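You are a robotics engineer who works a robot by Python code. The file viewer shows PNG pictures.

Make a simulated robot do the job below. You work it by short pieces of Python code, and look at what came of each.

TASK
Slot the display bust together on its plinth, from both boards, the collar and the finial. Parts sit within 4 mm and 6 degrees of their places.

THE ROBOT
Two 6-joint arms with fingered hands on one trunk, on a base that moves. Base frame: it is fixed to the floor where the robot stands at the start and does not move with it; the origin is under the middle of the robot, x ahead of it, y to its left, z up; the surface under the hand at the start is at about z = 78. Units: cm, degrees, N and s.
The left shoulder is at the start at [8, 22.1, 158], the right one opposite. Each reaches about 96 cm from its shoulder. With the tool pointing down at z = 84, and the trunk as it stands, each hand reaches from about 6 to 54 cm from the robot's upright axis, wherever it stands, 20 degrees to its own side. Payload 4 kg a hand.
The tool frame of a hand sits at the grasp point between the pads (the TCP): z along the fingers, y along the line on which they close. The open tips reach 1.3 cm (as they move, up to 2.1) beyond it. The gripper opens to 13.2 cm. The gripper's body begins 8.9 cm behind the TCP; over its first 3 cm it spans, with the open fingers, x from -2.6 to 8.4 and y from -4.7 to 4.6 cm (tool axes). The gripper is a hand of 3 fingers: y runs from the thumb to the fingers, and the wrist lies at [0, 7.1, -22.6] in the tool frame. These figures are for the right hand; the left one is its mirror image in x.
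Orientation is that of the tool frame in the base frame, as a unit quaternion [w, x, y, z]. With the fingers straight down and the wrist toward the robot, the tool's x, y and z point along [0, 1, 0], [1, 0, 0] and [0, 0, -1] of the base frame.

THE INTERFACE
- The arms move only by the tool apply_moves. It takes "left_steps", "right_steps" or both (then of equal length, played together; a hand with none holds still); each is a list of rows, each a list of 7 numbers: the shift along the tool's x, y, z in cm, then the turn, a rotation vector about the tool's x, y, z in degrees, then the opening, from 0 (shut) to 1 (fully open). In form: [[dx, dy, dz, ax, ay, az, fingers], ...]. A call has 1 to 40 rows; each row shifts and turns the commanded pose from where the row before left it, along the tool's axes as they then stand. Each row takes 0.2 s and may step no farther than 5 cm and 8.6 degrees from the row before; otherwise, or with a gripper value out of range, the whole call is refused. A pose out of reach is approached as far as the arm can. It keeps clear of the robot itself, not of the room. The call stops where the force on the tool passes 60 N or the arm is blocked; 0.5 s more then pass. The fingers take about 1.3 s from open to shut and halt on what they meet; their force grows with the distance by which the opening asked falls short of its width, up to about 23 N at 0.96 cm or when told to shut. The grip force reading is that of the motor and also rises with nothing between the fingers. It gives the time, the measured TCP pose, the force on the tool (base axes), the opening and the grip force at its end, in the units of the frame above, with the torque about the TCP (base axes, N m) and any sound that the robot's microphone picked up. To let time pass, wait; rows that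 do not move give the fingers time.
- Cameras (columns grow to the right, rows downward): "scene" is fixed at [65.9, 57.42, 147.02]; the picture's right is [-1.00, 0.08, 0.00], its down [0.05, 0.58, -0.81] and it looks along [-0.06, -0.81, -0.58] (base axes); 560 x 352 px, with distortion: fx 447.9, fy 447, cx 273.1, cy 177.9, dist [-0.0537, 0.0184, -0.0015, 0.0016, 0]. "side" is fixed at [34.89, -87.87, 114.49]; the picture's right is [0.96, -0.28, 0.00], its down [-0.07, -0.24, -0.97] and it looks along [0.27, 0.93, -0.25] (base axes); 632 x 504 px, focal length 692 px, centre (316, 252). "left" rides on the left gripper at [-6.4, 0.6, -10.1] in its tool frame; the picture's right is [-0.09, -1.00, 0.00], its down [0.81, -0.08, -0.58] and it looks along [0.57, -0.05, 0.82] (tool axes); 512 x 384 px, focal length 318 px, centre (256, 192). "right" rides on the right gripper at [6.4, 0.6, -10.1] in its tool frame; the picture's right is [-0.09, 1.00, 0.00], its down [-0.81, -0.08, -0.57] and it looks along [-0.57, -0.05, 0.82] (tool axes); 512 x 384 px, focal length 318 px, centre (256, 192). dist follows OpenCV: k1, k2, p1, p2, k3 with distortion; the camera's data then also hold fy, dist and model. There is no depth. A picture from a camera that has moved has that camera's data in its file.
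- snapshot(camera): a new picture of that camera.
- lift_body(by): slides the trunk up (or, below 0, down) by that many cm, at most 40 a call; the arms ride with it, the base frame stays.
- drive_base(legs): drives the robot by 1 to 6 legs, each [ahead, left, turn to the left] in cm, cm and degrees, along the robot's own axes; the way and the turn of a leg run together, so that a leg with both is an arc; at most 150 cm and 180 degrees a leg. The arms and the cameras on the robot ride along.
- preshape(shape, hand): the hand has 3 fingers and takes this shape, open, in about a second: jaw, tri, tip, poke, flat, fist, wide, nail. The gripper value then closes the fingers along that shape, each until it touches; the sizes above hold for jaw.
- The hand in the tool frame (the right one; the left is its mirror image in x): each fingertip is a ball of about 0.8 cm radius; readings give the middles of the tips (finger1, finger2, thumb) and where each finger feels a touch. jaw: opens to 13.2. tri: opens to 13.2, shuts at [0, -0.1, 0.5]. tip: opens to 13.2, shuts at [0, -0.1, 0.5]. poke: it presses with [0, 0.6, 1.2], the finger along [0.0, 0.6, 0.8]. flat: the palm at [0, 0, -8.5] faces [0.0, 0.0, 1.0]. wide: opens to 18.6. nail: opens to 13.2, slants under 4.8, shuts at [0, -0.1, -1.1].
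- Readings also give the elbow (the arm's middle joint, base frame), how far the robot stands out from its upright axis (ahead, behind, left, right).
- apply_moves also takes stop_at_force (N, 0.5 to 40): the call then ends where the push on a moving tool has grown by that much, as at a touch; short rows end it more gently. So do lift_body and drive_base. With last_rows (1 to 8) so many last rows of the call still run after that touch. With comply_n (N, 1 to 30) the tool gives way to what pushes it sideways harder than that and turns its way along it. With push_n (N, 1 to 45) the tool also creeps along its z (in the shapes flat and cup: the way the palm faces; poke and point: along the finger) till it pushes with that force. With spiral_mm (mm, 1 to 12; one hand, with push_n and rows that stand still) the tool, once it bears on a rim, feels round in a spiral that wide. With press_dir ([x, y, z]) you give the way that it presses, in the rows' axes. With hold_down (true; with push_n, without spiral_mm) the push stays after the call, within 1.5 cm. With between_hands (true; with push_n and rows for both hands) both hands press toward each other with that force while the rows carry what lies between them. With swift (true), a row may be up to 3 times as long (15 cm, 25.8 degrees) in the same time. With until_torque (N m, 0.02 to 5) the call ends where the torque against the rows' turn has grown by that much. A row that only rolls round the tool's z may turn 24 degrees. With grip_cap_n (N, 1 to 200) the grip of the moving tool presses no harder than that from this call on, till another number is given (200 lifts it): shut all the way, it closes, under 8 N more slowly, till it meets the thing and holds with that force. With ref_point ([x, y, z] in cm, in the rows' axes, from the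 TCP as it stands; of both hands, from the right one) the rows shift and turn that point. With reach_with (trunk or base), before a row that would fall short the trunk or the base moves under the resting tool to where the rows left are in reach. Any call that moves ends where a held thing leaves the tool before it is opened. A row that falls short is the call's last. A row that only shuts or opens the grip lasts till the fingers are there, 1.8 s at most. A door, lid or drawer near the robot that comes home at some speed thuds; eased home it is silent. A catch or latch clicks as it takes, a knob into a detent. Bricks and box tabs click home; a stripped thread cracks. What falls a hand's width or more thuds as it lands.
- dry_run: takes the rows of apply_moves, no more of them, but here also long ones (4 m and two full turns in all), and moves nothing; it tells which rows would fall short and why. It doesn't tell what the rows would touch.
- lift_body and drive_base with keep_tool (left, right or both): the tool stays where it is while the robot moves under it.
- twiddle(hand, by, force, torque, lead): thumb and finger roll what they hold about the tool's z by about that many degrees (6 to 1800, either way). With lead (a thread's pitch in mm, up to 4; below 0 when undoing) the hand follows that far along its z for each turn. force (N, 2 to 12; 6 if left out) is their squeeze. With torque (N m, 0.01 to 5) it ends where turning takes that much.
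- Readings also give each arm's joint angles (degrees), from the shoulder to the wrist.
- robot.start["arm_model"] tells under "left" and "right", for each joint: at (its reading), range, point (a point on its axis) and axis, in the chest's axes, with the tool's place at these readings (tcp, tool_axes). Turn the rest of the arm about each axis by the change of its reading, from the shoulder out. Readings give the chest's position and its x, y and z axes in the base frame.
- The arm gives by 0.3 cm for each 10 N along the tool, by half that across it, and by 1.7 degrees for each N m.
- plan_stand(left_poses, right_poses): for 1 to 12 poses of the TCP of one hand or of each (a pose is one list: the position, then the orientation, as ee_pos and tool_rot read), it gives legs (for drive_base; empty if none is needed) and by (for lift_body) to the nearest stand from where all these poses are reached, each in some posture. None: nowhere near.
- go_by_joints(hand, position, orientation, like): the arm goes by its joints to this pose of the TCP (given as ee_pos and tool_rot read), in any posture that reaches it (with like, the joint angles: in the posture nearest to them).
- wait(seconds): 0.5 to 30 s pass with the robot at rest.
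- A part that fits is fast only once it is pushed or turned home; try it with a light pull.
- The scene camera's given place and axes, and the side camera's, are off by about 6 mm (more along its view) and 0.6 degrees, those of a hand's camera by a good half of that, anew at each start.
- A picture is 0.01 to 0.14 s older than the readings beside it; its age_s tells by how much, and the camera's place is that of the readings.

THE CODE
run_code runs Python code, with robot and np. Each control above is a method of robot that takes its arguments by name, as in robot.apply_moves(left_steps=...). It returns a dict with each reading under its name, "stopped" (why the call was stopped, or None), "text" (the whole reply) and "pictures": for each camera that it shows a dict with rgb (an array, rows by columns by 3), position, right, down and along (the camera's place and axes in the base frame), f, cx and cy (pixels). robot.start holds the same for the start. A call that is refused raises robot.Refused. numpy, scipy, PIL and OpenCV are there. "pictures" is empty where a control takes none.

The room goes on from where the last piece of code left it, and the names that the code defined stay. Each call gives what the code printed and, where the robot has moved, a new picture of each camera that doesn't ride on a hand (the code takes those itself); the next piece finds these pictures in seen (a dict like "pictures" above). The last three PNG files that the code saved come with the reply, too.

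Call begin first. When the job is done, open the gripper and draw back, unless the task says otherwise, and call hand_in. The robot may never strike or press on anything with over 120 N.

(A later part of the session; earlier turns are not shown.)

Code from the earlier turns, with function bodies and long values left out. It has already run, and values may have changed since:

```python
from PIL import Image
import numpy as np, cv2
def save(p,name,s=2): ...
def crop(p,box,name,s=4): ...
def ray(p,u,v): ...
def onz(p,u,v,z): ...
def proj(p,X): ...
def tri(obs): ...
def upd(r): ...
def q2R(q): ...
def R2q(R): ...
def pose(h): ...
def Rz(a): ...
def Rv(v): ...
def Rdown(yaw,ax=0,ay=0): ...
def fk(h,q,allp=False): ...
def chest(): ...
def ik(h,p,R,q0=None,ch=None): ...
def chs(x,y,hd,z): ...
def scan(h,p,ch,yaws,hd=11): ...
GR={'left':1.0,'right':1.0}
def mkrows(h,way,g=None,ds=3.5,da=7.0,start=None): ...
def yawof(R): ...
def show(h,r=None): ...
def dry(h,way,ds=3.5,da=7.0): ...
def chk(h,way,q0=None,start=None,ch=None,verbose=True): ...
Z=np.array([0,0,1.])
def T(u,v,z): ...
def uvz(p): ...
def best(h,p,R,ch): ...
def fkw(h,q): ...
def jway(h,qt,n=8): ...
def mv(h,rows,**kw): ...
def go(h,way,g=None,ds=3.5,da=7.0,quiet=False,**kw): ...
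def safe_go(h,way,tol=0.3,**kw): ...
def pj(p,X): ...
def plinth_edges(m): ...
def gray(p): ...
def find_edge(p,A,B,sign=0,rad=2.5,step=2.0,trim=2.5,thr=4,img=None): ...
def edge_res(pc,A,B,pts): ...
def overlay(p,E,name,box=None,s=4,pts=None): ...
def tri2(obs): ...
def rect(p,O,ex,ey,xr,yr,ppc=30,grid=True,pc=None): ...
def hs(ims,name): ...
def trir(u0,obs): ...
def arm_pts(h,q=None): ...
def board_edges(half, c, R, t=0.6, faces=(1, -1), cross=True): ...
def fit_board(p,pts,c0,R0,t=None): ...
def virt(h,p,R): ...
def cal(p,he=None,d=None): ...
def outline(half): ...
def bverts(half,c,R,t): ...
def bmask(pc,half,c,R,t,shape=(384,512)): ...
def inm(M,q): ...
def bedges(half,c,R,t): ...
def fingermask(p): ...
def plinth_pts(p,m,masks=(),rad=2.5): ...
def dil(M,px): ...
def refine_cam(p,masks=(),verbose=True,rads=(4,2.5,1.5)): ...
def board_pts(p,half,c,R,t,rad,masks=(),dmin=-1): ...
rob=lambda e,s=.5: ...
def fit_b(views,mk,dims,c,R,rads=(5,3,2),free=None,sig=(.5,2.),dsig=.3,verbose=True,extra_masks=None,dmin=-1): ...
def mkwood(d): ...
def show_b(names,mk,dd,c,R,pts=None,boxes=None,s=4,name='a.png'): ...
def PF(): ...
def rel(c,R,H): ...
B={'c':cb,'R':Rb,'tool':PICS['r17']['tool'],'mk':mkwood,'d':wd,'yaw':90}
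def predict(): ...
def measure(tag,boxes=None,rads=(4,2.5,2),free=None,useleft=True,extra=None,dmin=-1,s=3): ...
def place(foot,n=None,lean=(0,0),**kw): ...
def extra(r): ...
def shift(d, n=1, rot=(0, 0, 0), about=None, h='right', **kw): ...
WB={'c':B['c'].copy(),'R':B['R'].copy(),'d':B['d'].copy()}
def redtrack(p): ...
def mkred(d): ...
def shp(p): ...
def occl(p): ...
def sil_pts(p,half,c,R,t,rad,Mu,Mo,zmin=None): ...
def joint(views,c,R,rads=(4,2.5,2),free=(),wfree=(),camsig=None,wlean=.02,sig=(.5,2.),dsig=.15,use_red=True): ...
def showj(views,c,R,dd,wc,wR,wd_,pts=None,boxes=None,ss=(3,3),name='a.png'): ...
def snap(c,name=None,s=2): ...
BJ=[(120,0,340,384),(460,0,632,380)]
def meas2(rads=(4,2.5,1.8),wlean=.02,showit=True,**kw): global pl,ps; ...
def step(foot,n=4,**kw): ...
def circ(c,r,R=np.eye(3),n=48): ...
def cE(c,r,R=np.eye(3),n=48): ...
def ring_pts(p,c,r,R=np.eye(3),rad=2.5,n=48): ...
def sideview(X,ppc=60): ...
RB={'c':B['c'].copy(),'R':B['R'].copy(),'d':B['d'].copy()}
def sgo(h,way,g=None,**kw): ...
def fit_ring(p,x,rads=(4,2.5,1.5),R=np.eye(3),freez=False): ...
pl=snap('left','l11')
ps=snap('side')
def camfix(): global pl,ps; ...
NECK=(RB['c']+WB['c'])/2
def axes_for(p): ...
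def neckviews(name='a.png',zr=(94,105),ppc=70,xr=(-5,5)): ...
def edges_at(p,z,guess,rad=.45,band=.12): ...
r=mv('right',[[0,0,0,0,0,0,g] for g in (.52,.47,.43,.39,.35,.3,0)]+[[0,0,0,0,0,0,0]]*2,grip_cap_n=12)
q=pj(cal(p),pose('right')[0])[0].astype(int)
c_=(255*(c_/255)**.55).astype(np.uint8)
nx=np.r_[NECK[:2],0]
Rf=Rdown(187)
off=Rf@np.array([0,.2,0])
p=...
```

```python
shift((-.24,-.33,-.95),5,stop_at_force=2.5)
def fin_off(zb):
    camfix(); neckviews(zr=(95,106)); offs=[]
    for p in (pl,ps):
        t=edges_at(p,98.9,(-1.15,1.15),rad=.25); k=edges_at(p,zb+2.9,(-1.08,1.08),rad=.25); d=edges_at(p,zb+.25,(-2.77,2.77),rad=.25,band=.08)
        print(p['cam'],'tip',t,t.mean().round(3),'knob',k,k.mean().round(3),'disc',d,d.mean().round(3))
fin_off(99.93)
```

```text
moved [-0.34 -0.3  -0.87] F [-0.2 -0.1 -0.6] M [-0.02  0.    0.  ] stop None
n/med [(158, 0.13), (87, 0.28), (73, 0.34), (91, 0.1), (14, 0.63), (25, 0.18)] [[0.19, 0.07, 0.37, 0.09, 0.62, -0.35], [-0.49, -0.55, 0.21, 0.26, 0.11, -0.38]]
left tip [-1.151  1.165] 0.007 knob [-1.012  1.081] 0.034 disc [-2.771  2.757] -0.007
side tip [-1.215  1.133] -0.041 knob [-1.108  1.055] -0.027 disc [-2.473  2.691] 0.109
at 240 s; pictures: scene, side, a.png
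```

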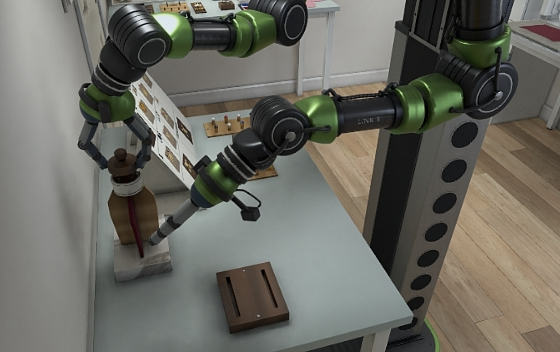

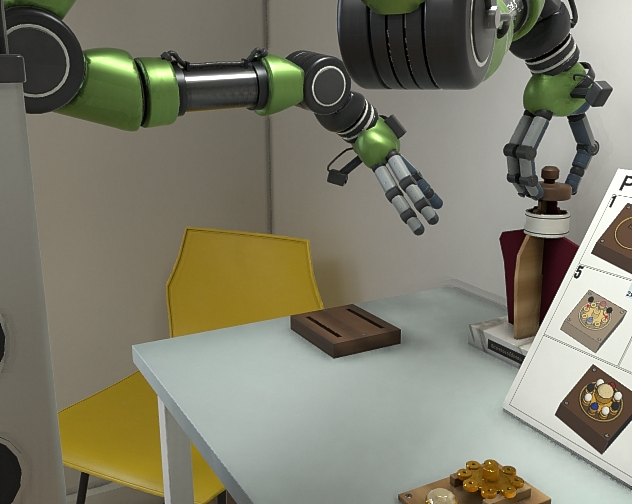

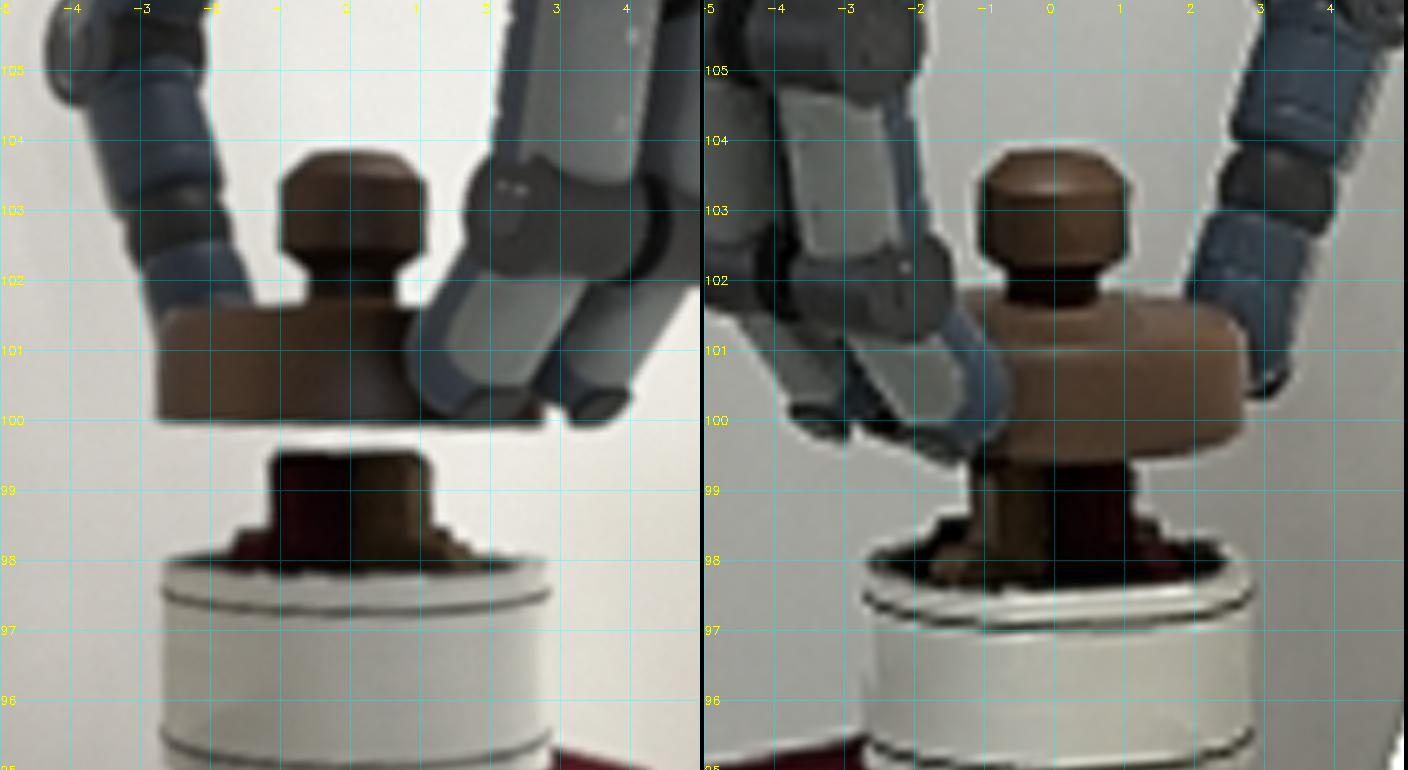

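```python
r=shift((0,0,-2.1),21,stop_at_force=3)
r=upd(robot.wait(seconds=.6)); extra(r); show('right')
camfix(); neckviews(zr=(94,105))
```

```text
! stopped in row 19 (right hand): the force on the tool changed by as much as was asked; the commanded pose now lies on the row's line, as far along as the tool got
moved [ 0.12 -0.1  -1.47] F [-0.6 -0.3  0.9] M [-0.03  0.01 -0.01] stop stopped in row 19 (right hand): the force on the tool changed by as much as was asked; the commanded pose now lies on the row's line, as far along as the tool got
   ! right_mean force: [0.25, 0.03, 0.76]
right p [ 88.44 -13.05  99.65] yaw -173.0 z [-0.004 -0.004 -1.   ] F [0.8, 1.1, 0.0] M [-0.02, -0.03, -0.01] w 4.94 gf 11.9 q [-34.5, 20.3, 0.0, 81.9, -25.5, -71.3, -139.4] stop None
n/med [(140, 0.11), (44, 0.31), (75, 0.27), (82, 0.1), (6, 0.52), (25, 0.15)] [[0.18, 0.08, 0.4, 0.05, 0.7, -0.31], [-0.49, -0.55, 0.21, 0.26, 0.11, -0.38]]
at 245 s; pictures: scene, side, a.png
```

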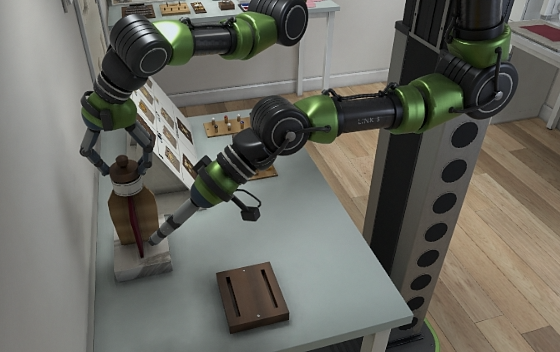

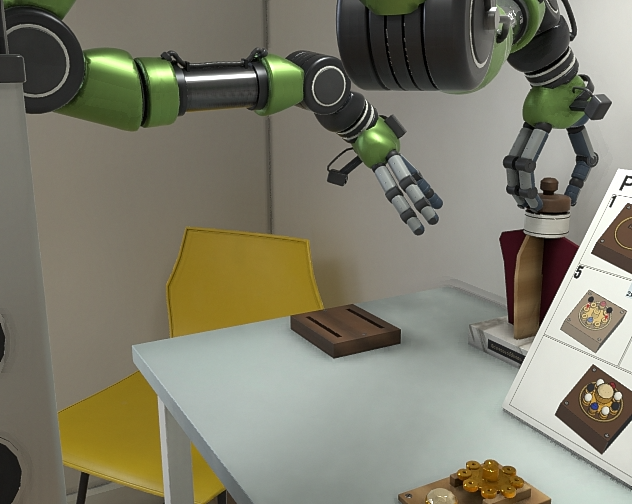

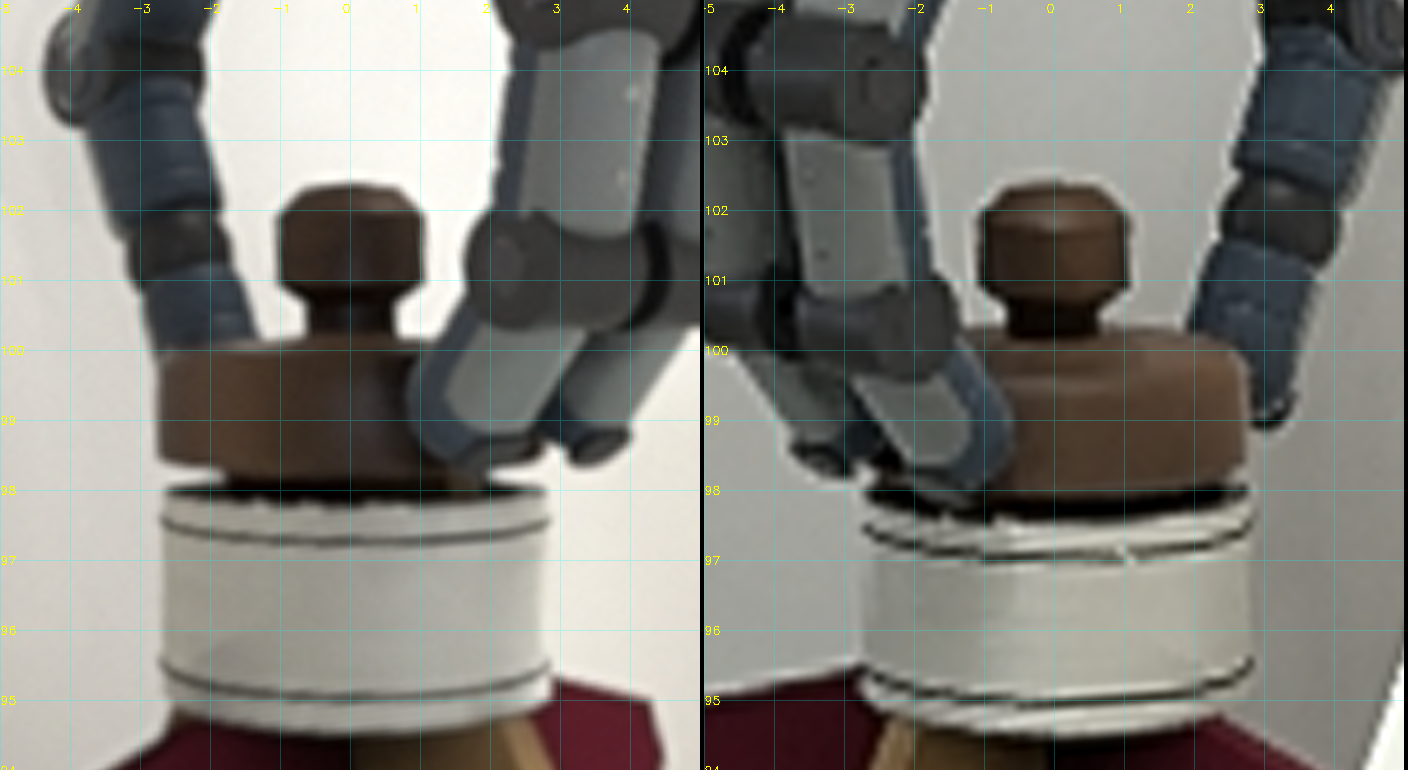

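```python
r=mv('right',[[0,0,0,0,0,0,g] for g in (.39,.43,.48,.54,.62,.62)]); GR['right']=.62
p0,R0=pose('right')
go('right',[(p0+Z*9,R0)],ds=1.0,stop_at_force=4)
sgo('right',[(T(70,-36,111),Rdown(180)),(T(60,-46,110),Rdown(170))],g=1.0)
r=upd(robot.wait(seconds=2)); extra(r)
B['held']=False
camfix(); neckviews(zr=(93,104),name='a.png')
for p in (pl,ps): print(p['cam'],'knob',edges_at(p,101.3,(-1.08,1.08),rad=.25),'disc',edges_at(p,99,(-2.77,2.77),rad=.25),'collar',edges_at(p,96.5,(-2.77,2.77),rad=.25))
showj([pl,ps],RB['c'],RB['R'],RB['d'],WB['c'],WB['R'],WB['d'],boxes=BJ,name='b.png')
snap('left','l13');
```

```text
! right_mean force: [0.12, -0.08, 0.08]
right p [ 88.4  -12.87 108.69] yaw -173.0 z [-0.002 -0.006 -1.   ] F [-1.0, 0.1, -0.2] M [0.01, 0.03, 0.03] w 7.99 gf 0.1 q [-34.5, 23.5, 0.0, 92.5, -24.1, -83.8, -145.3] stop None
   err [-0.04  0.17  0.05] [-0.076 -0.086  0.   ]
right p [ 67.81 -33.29 109.93] yaw 170.3 z [ 0.002  0.004 -1.   ] F [0.7, -0.5, -0.1] M [0.03, -0.04, 0.01] w 13.15 gf 0.1 q [-39.3, -15.6, 0.0, 141.5, -34.7, -101.0, -133.9] stop None
   err [-0.214 -0.294 -0.07 ] [ 0.235 -0.102  0.345]
   ! right_mean force: [-0.08, 0.04, -0.01]
n/med [(143, 0.13), (48, 0.4), (89, 0.25), (88, 0.11), (7, 0.68), (25, 0.1)] [[0.14, 0.05, 0.37, 0.05, 0.65, -0.24], [-0.49, -0.55, 0.21, 0.25, 0.11, -0.38]]
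left knob [-1.071  1.042] disc [-2.794  2.764] collar [-2.69   2.815]
side knob [-1.13  1.05] disc [-2.827  2.781] collar [-2.552  2.792]
at 256 s; pictures: scene, side, a.png, b.png, l13.png
```

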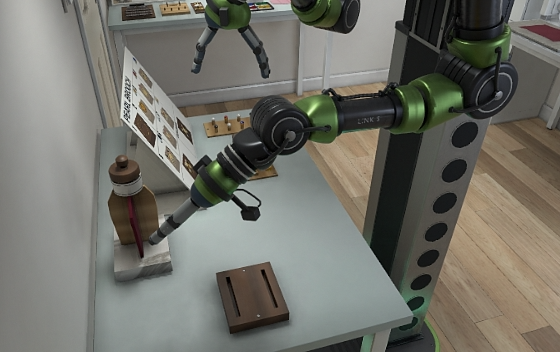

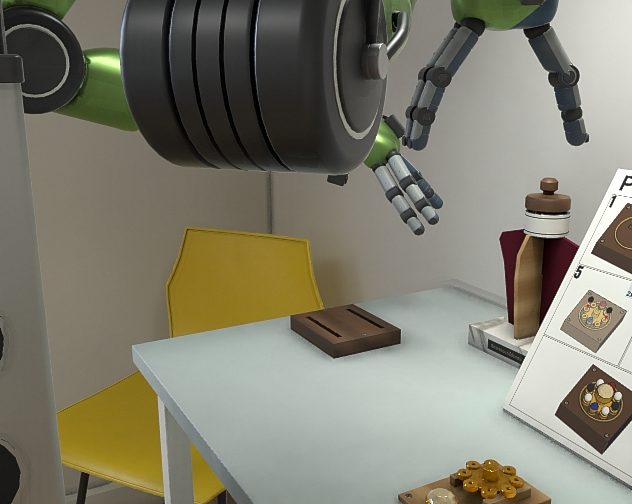

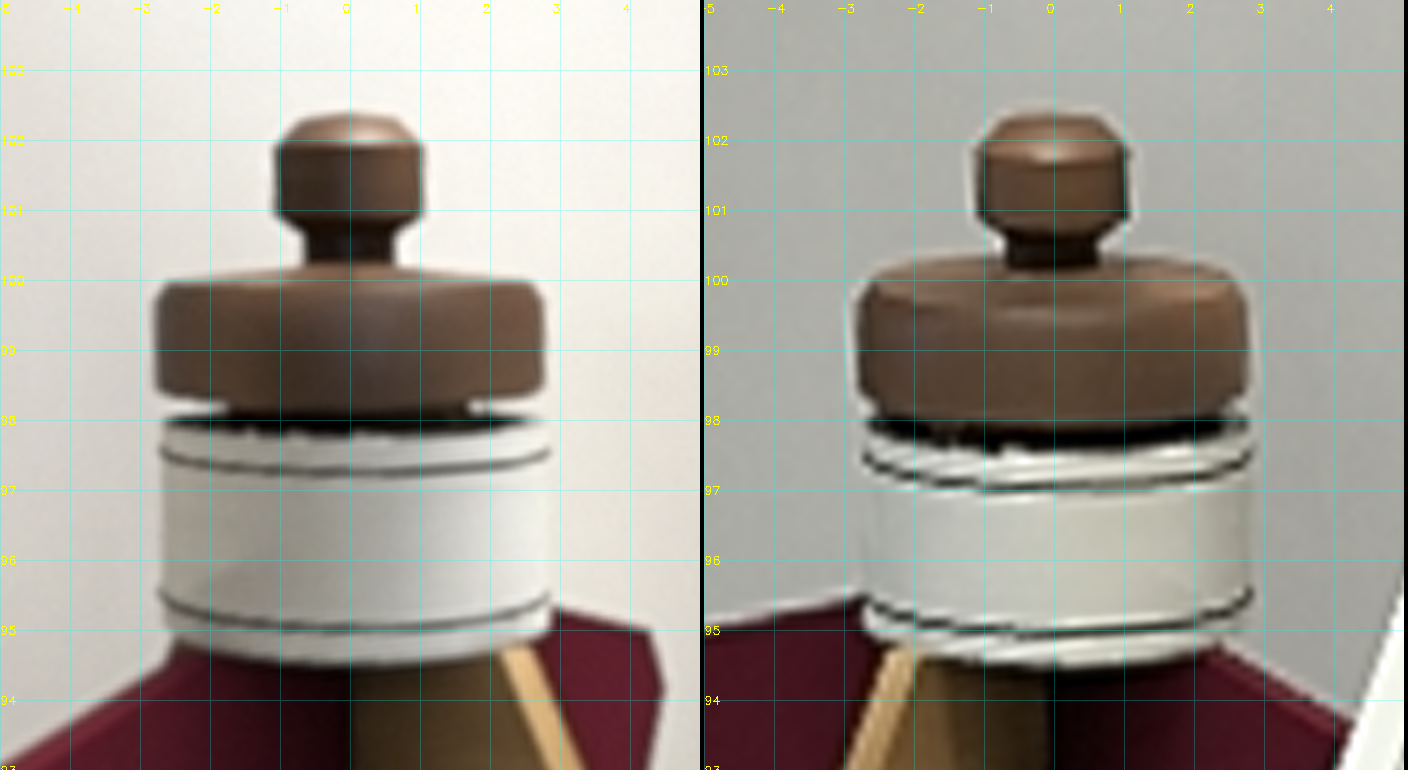

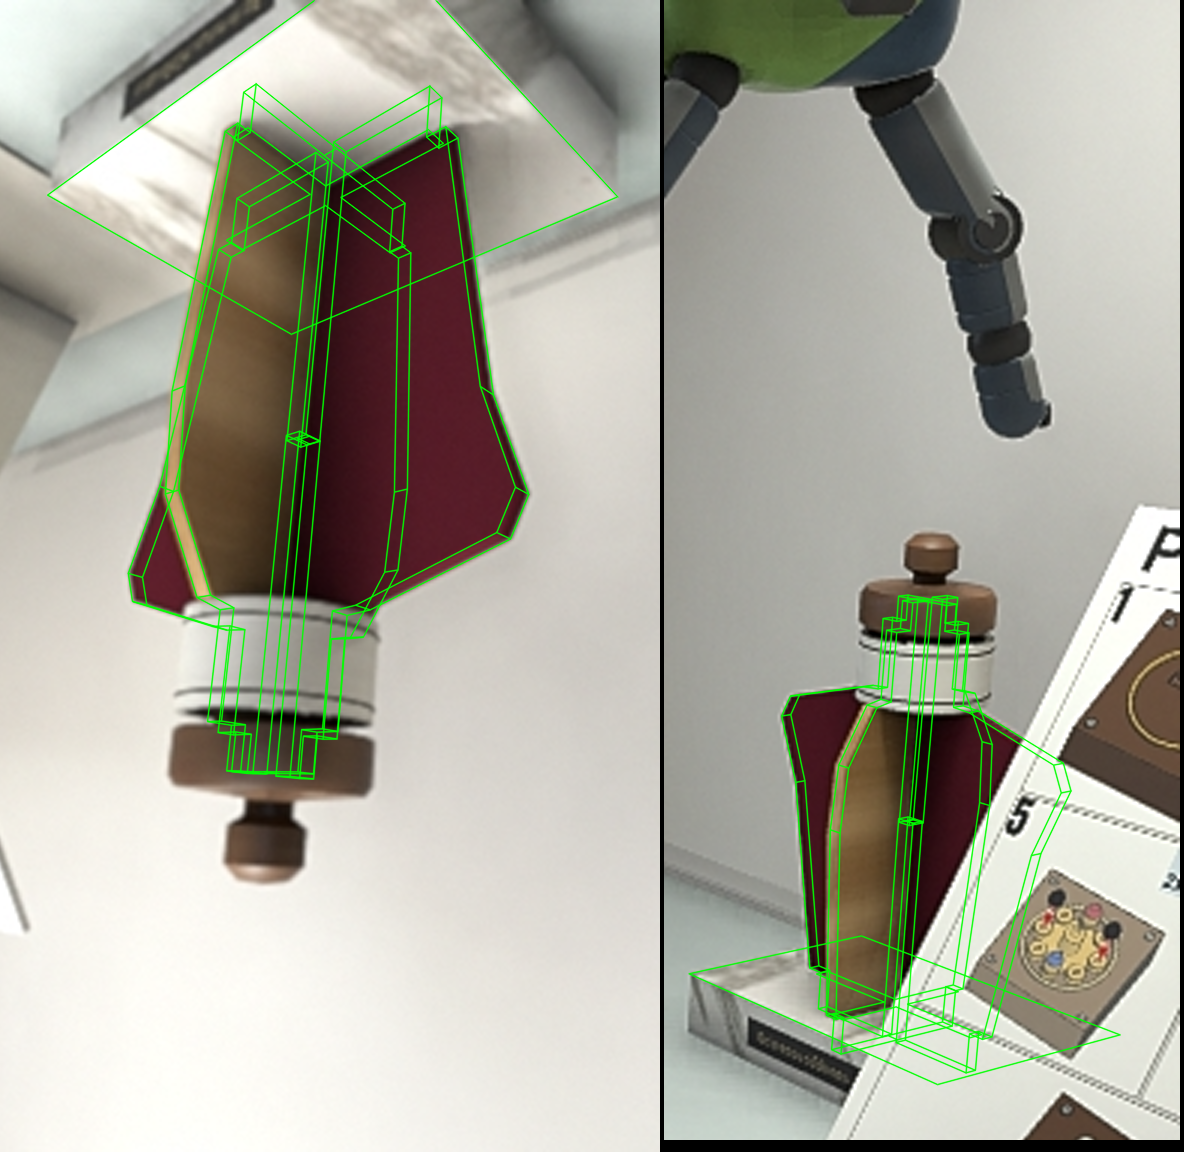

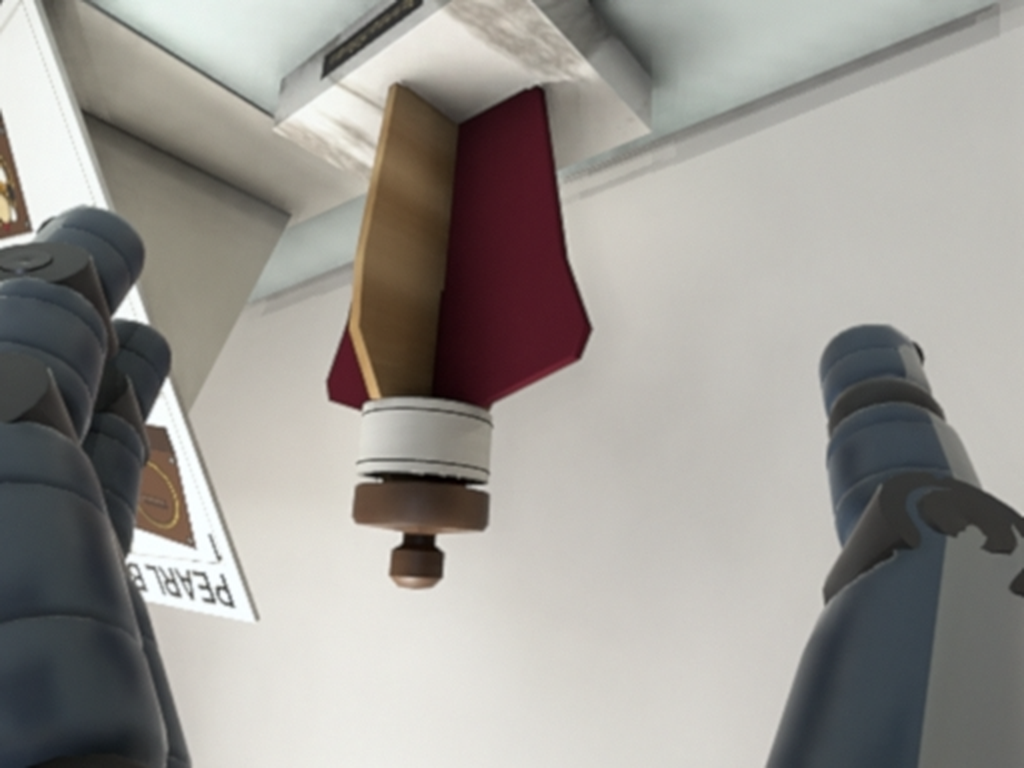

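```python
sgo('left',[(T(72,-4,103),Rdown(-120,0,18)),(T(66,12,110),Rdown(-108))])
r=upd(robot.wait(seconds=2)); extra(r); show('left'); show('right')
```

```text
left p [ 62.15  24.91 109.89] yaw -108.1 z [ 0.002  0.002 -1.   ] F [1.3, 0.3, -0.1] M [-0.02, 0.0, -0.03] w 13.18 gf 0.0 q [36.4, 0.4, 0.0, 126.0, -15.2, -88.7, -160.7] stop None
   err [-0.089 -0.116 -0.11 ] [ 0.095 -0.131 -0.058]
   ! right_mean force: [-0.05, 0.08, -0.12]
left p [ 62.27  24.95 109.74] yaw -108.1 z [ 0.005  0.003 -1.   ] F [-0.5, 0.0, 0.1] M [-0.01, -0.01, 0.01] w 13.18 gf 0.2 q [36.3, 0.4, 0.0, 125.8, -15.3, -88.6, -160.6] stop None
right p [ 67.92 -33.05 109.77] yaw 170.3 z [ 0.002  0.004 -1.   ] F [0.3, 0.0, 0.2] M [0.03, 0.0, 0.03] w 13.15 gf 0.0 q [-39.4, -15.5, 0.0, 141.3, -34.7, -100.9, -133.8] stop None
at 261 s; pictures: scene, side
```

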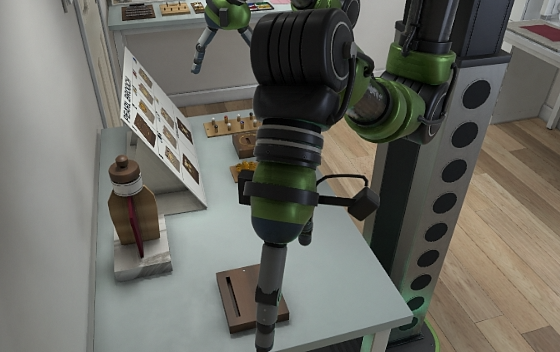

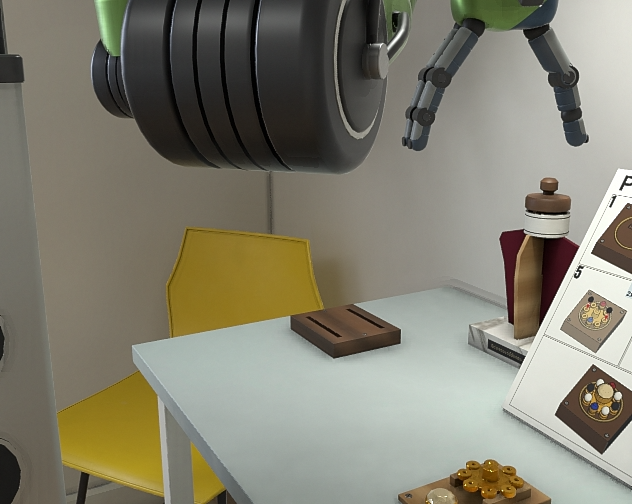

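Request:
hand_in()

```text
Handed in.
```

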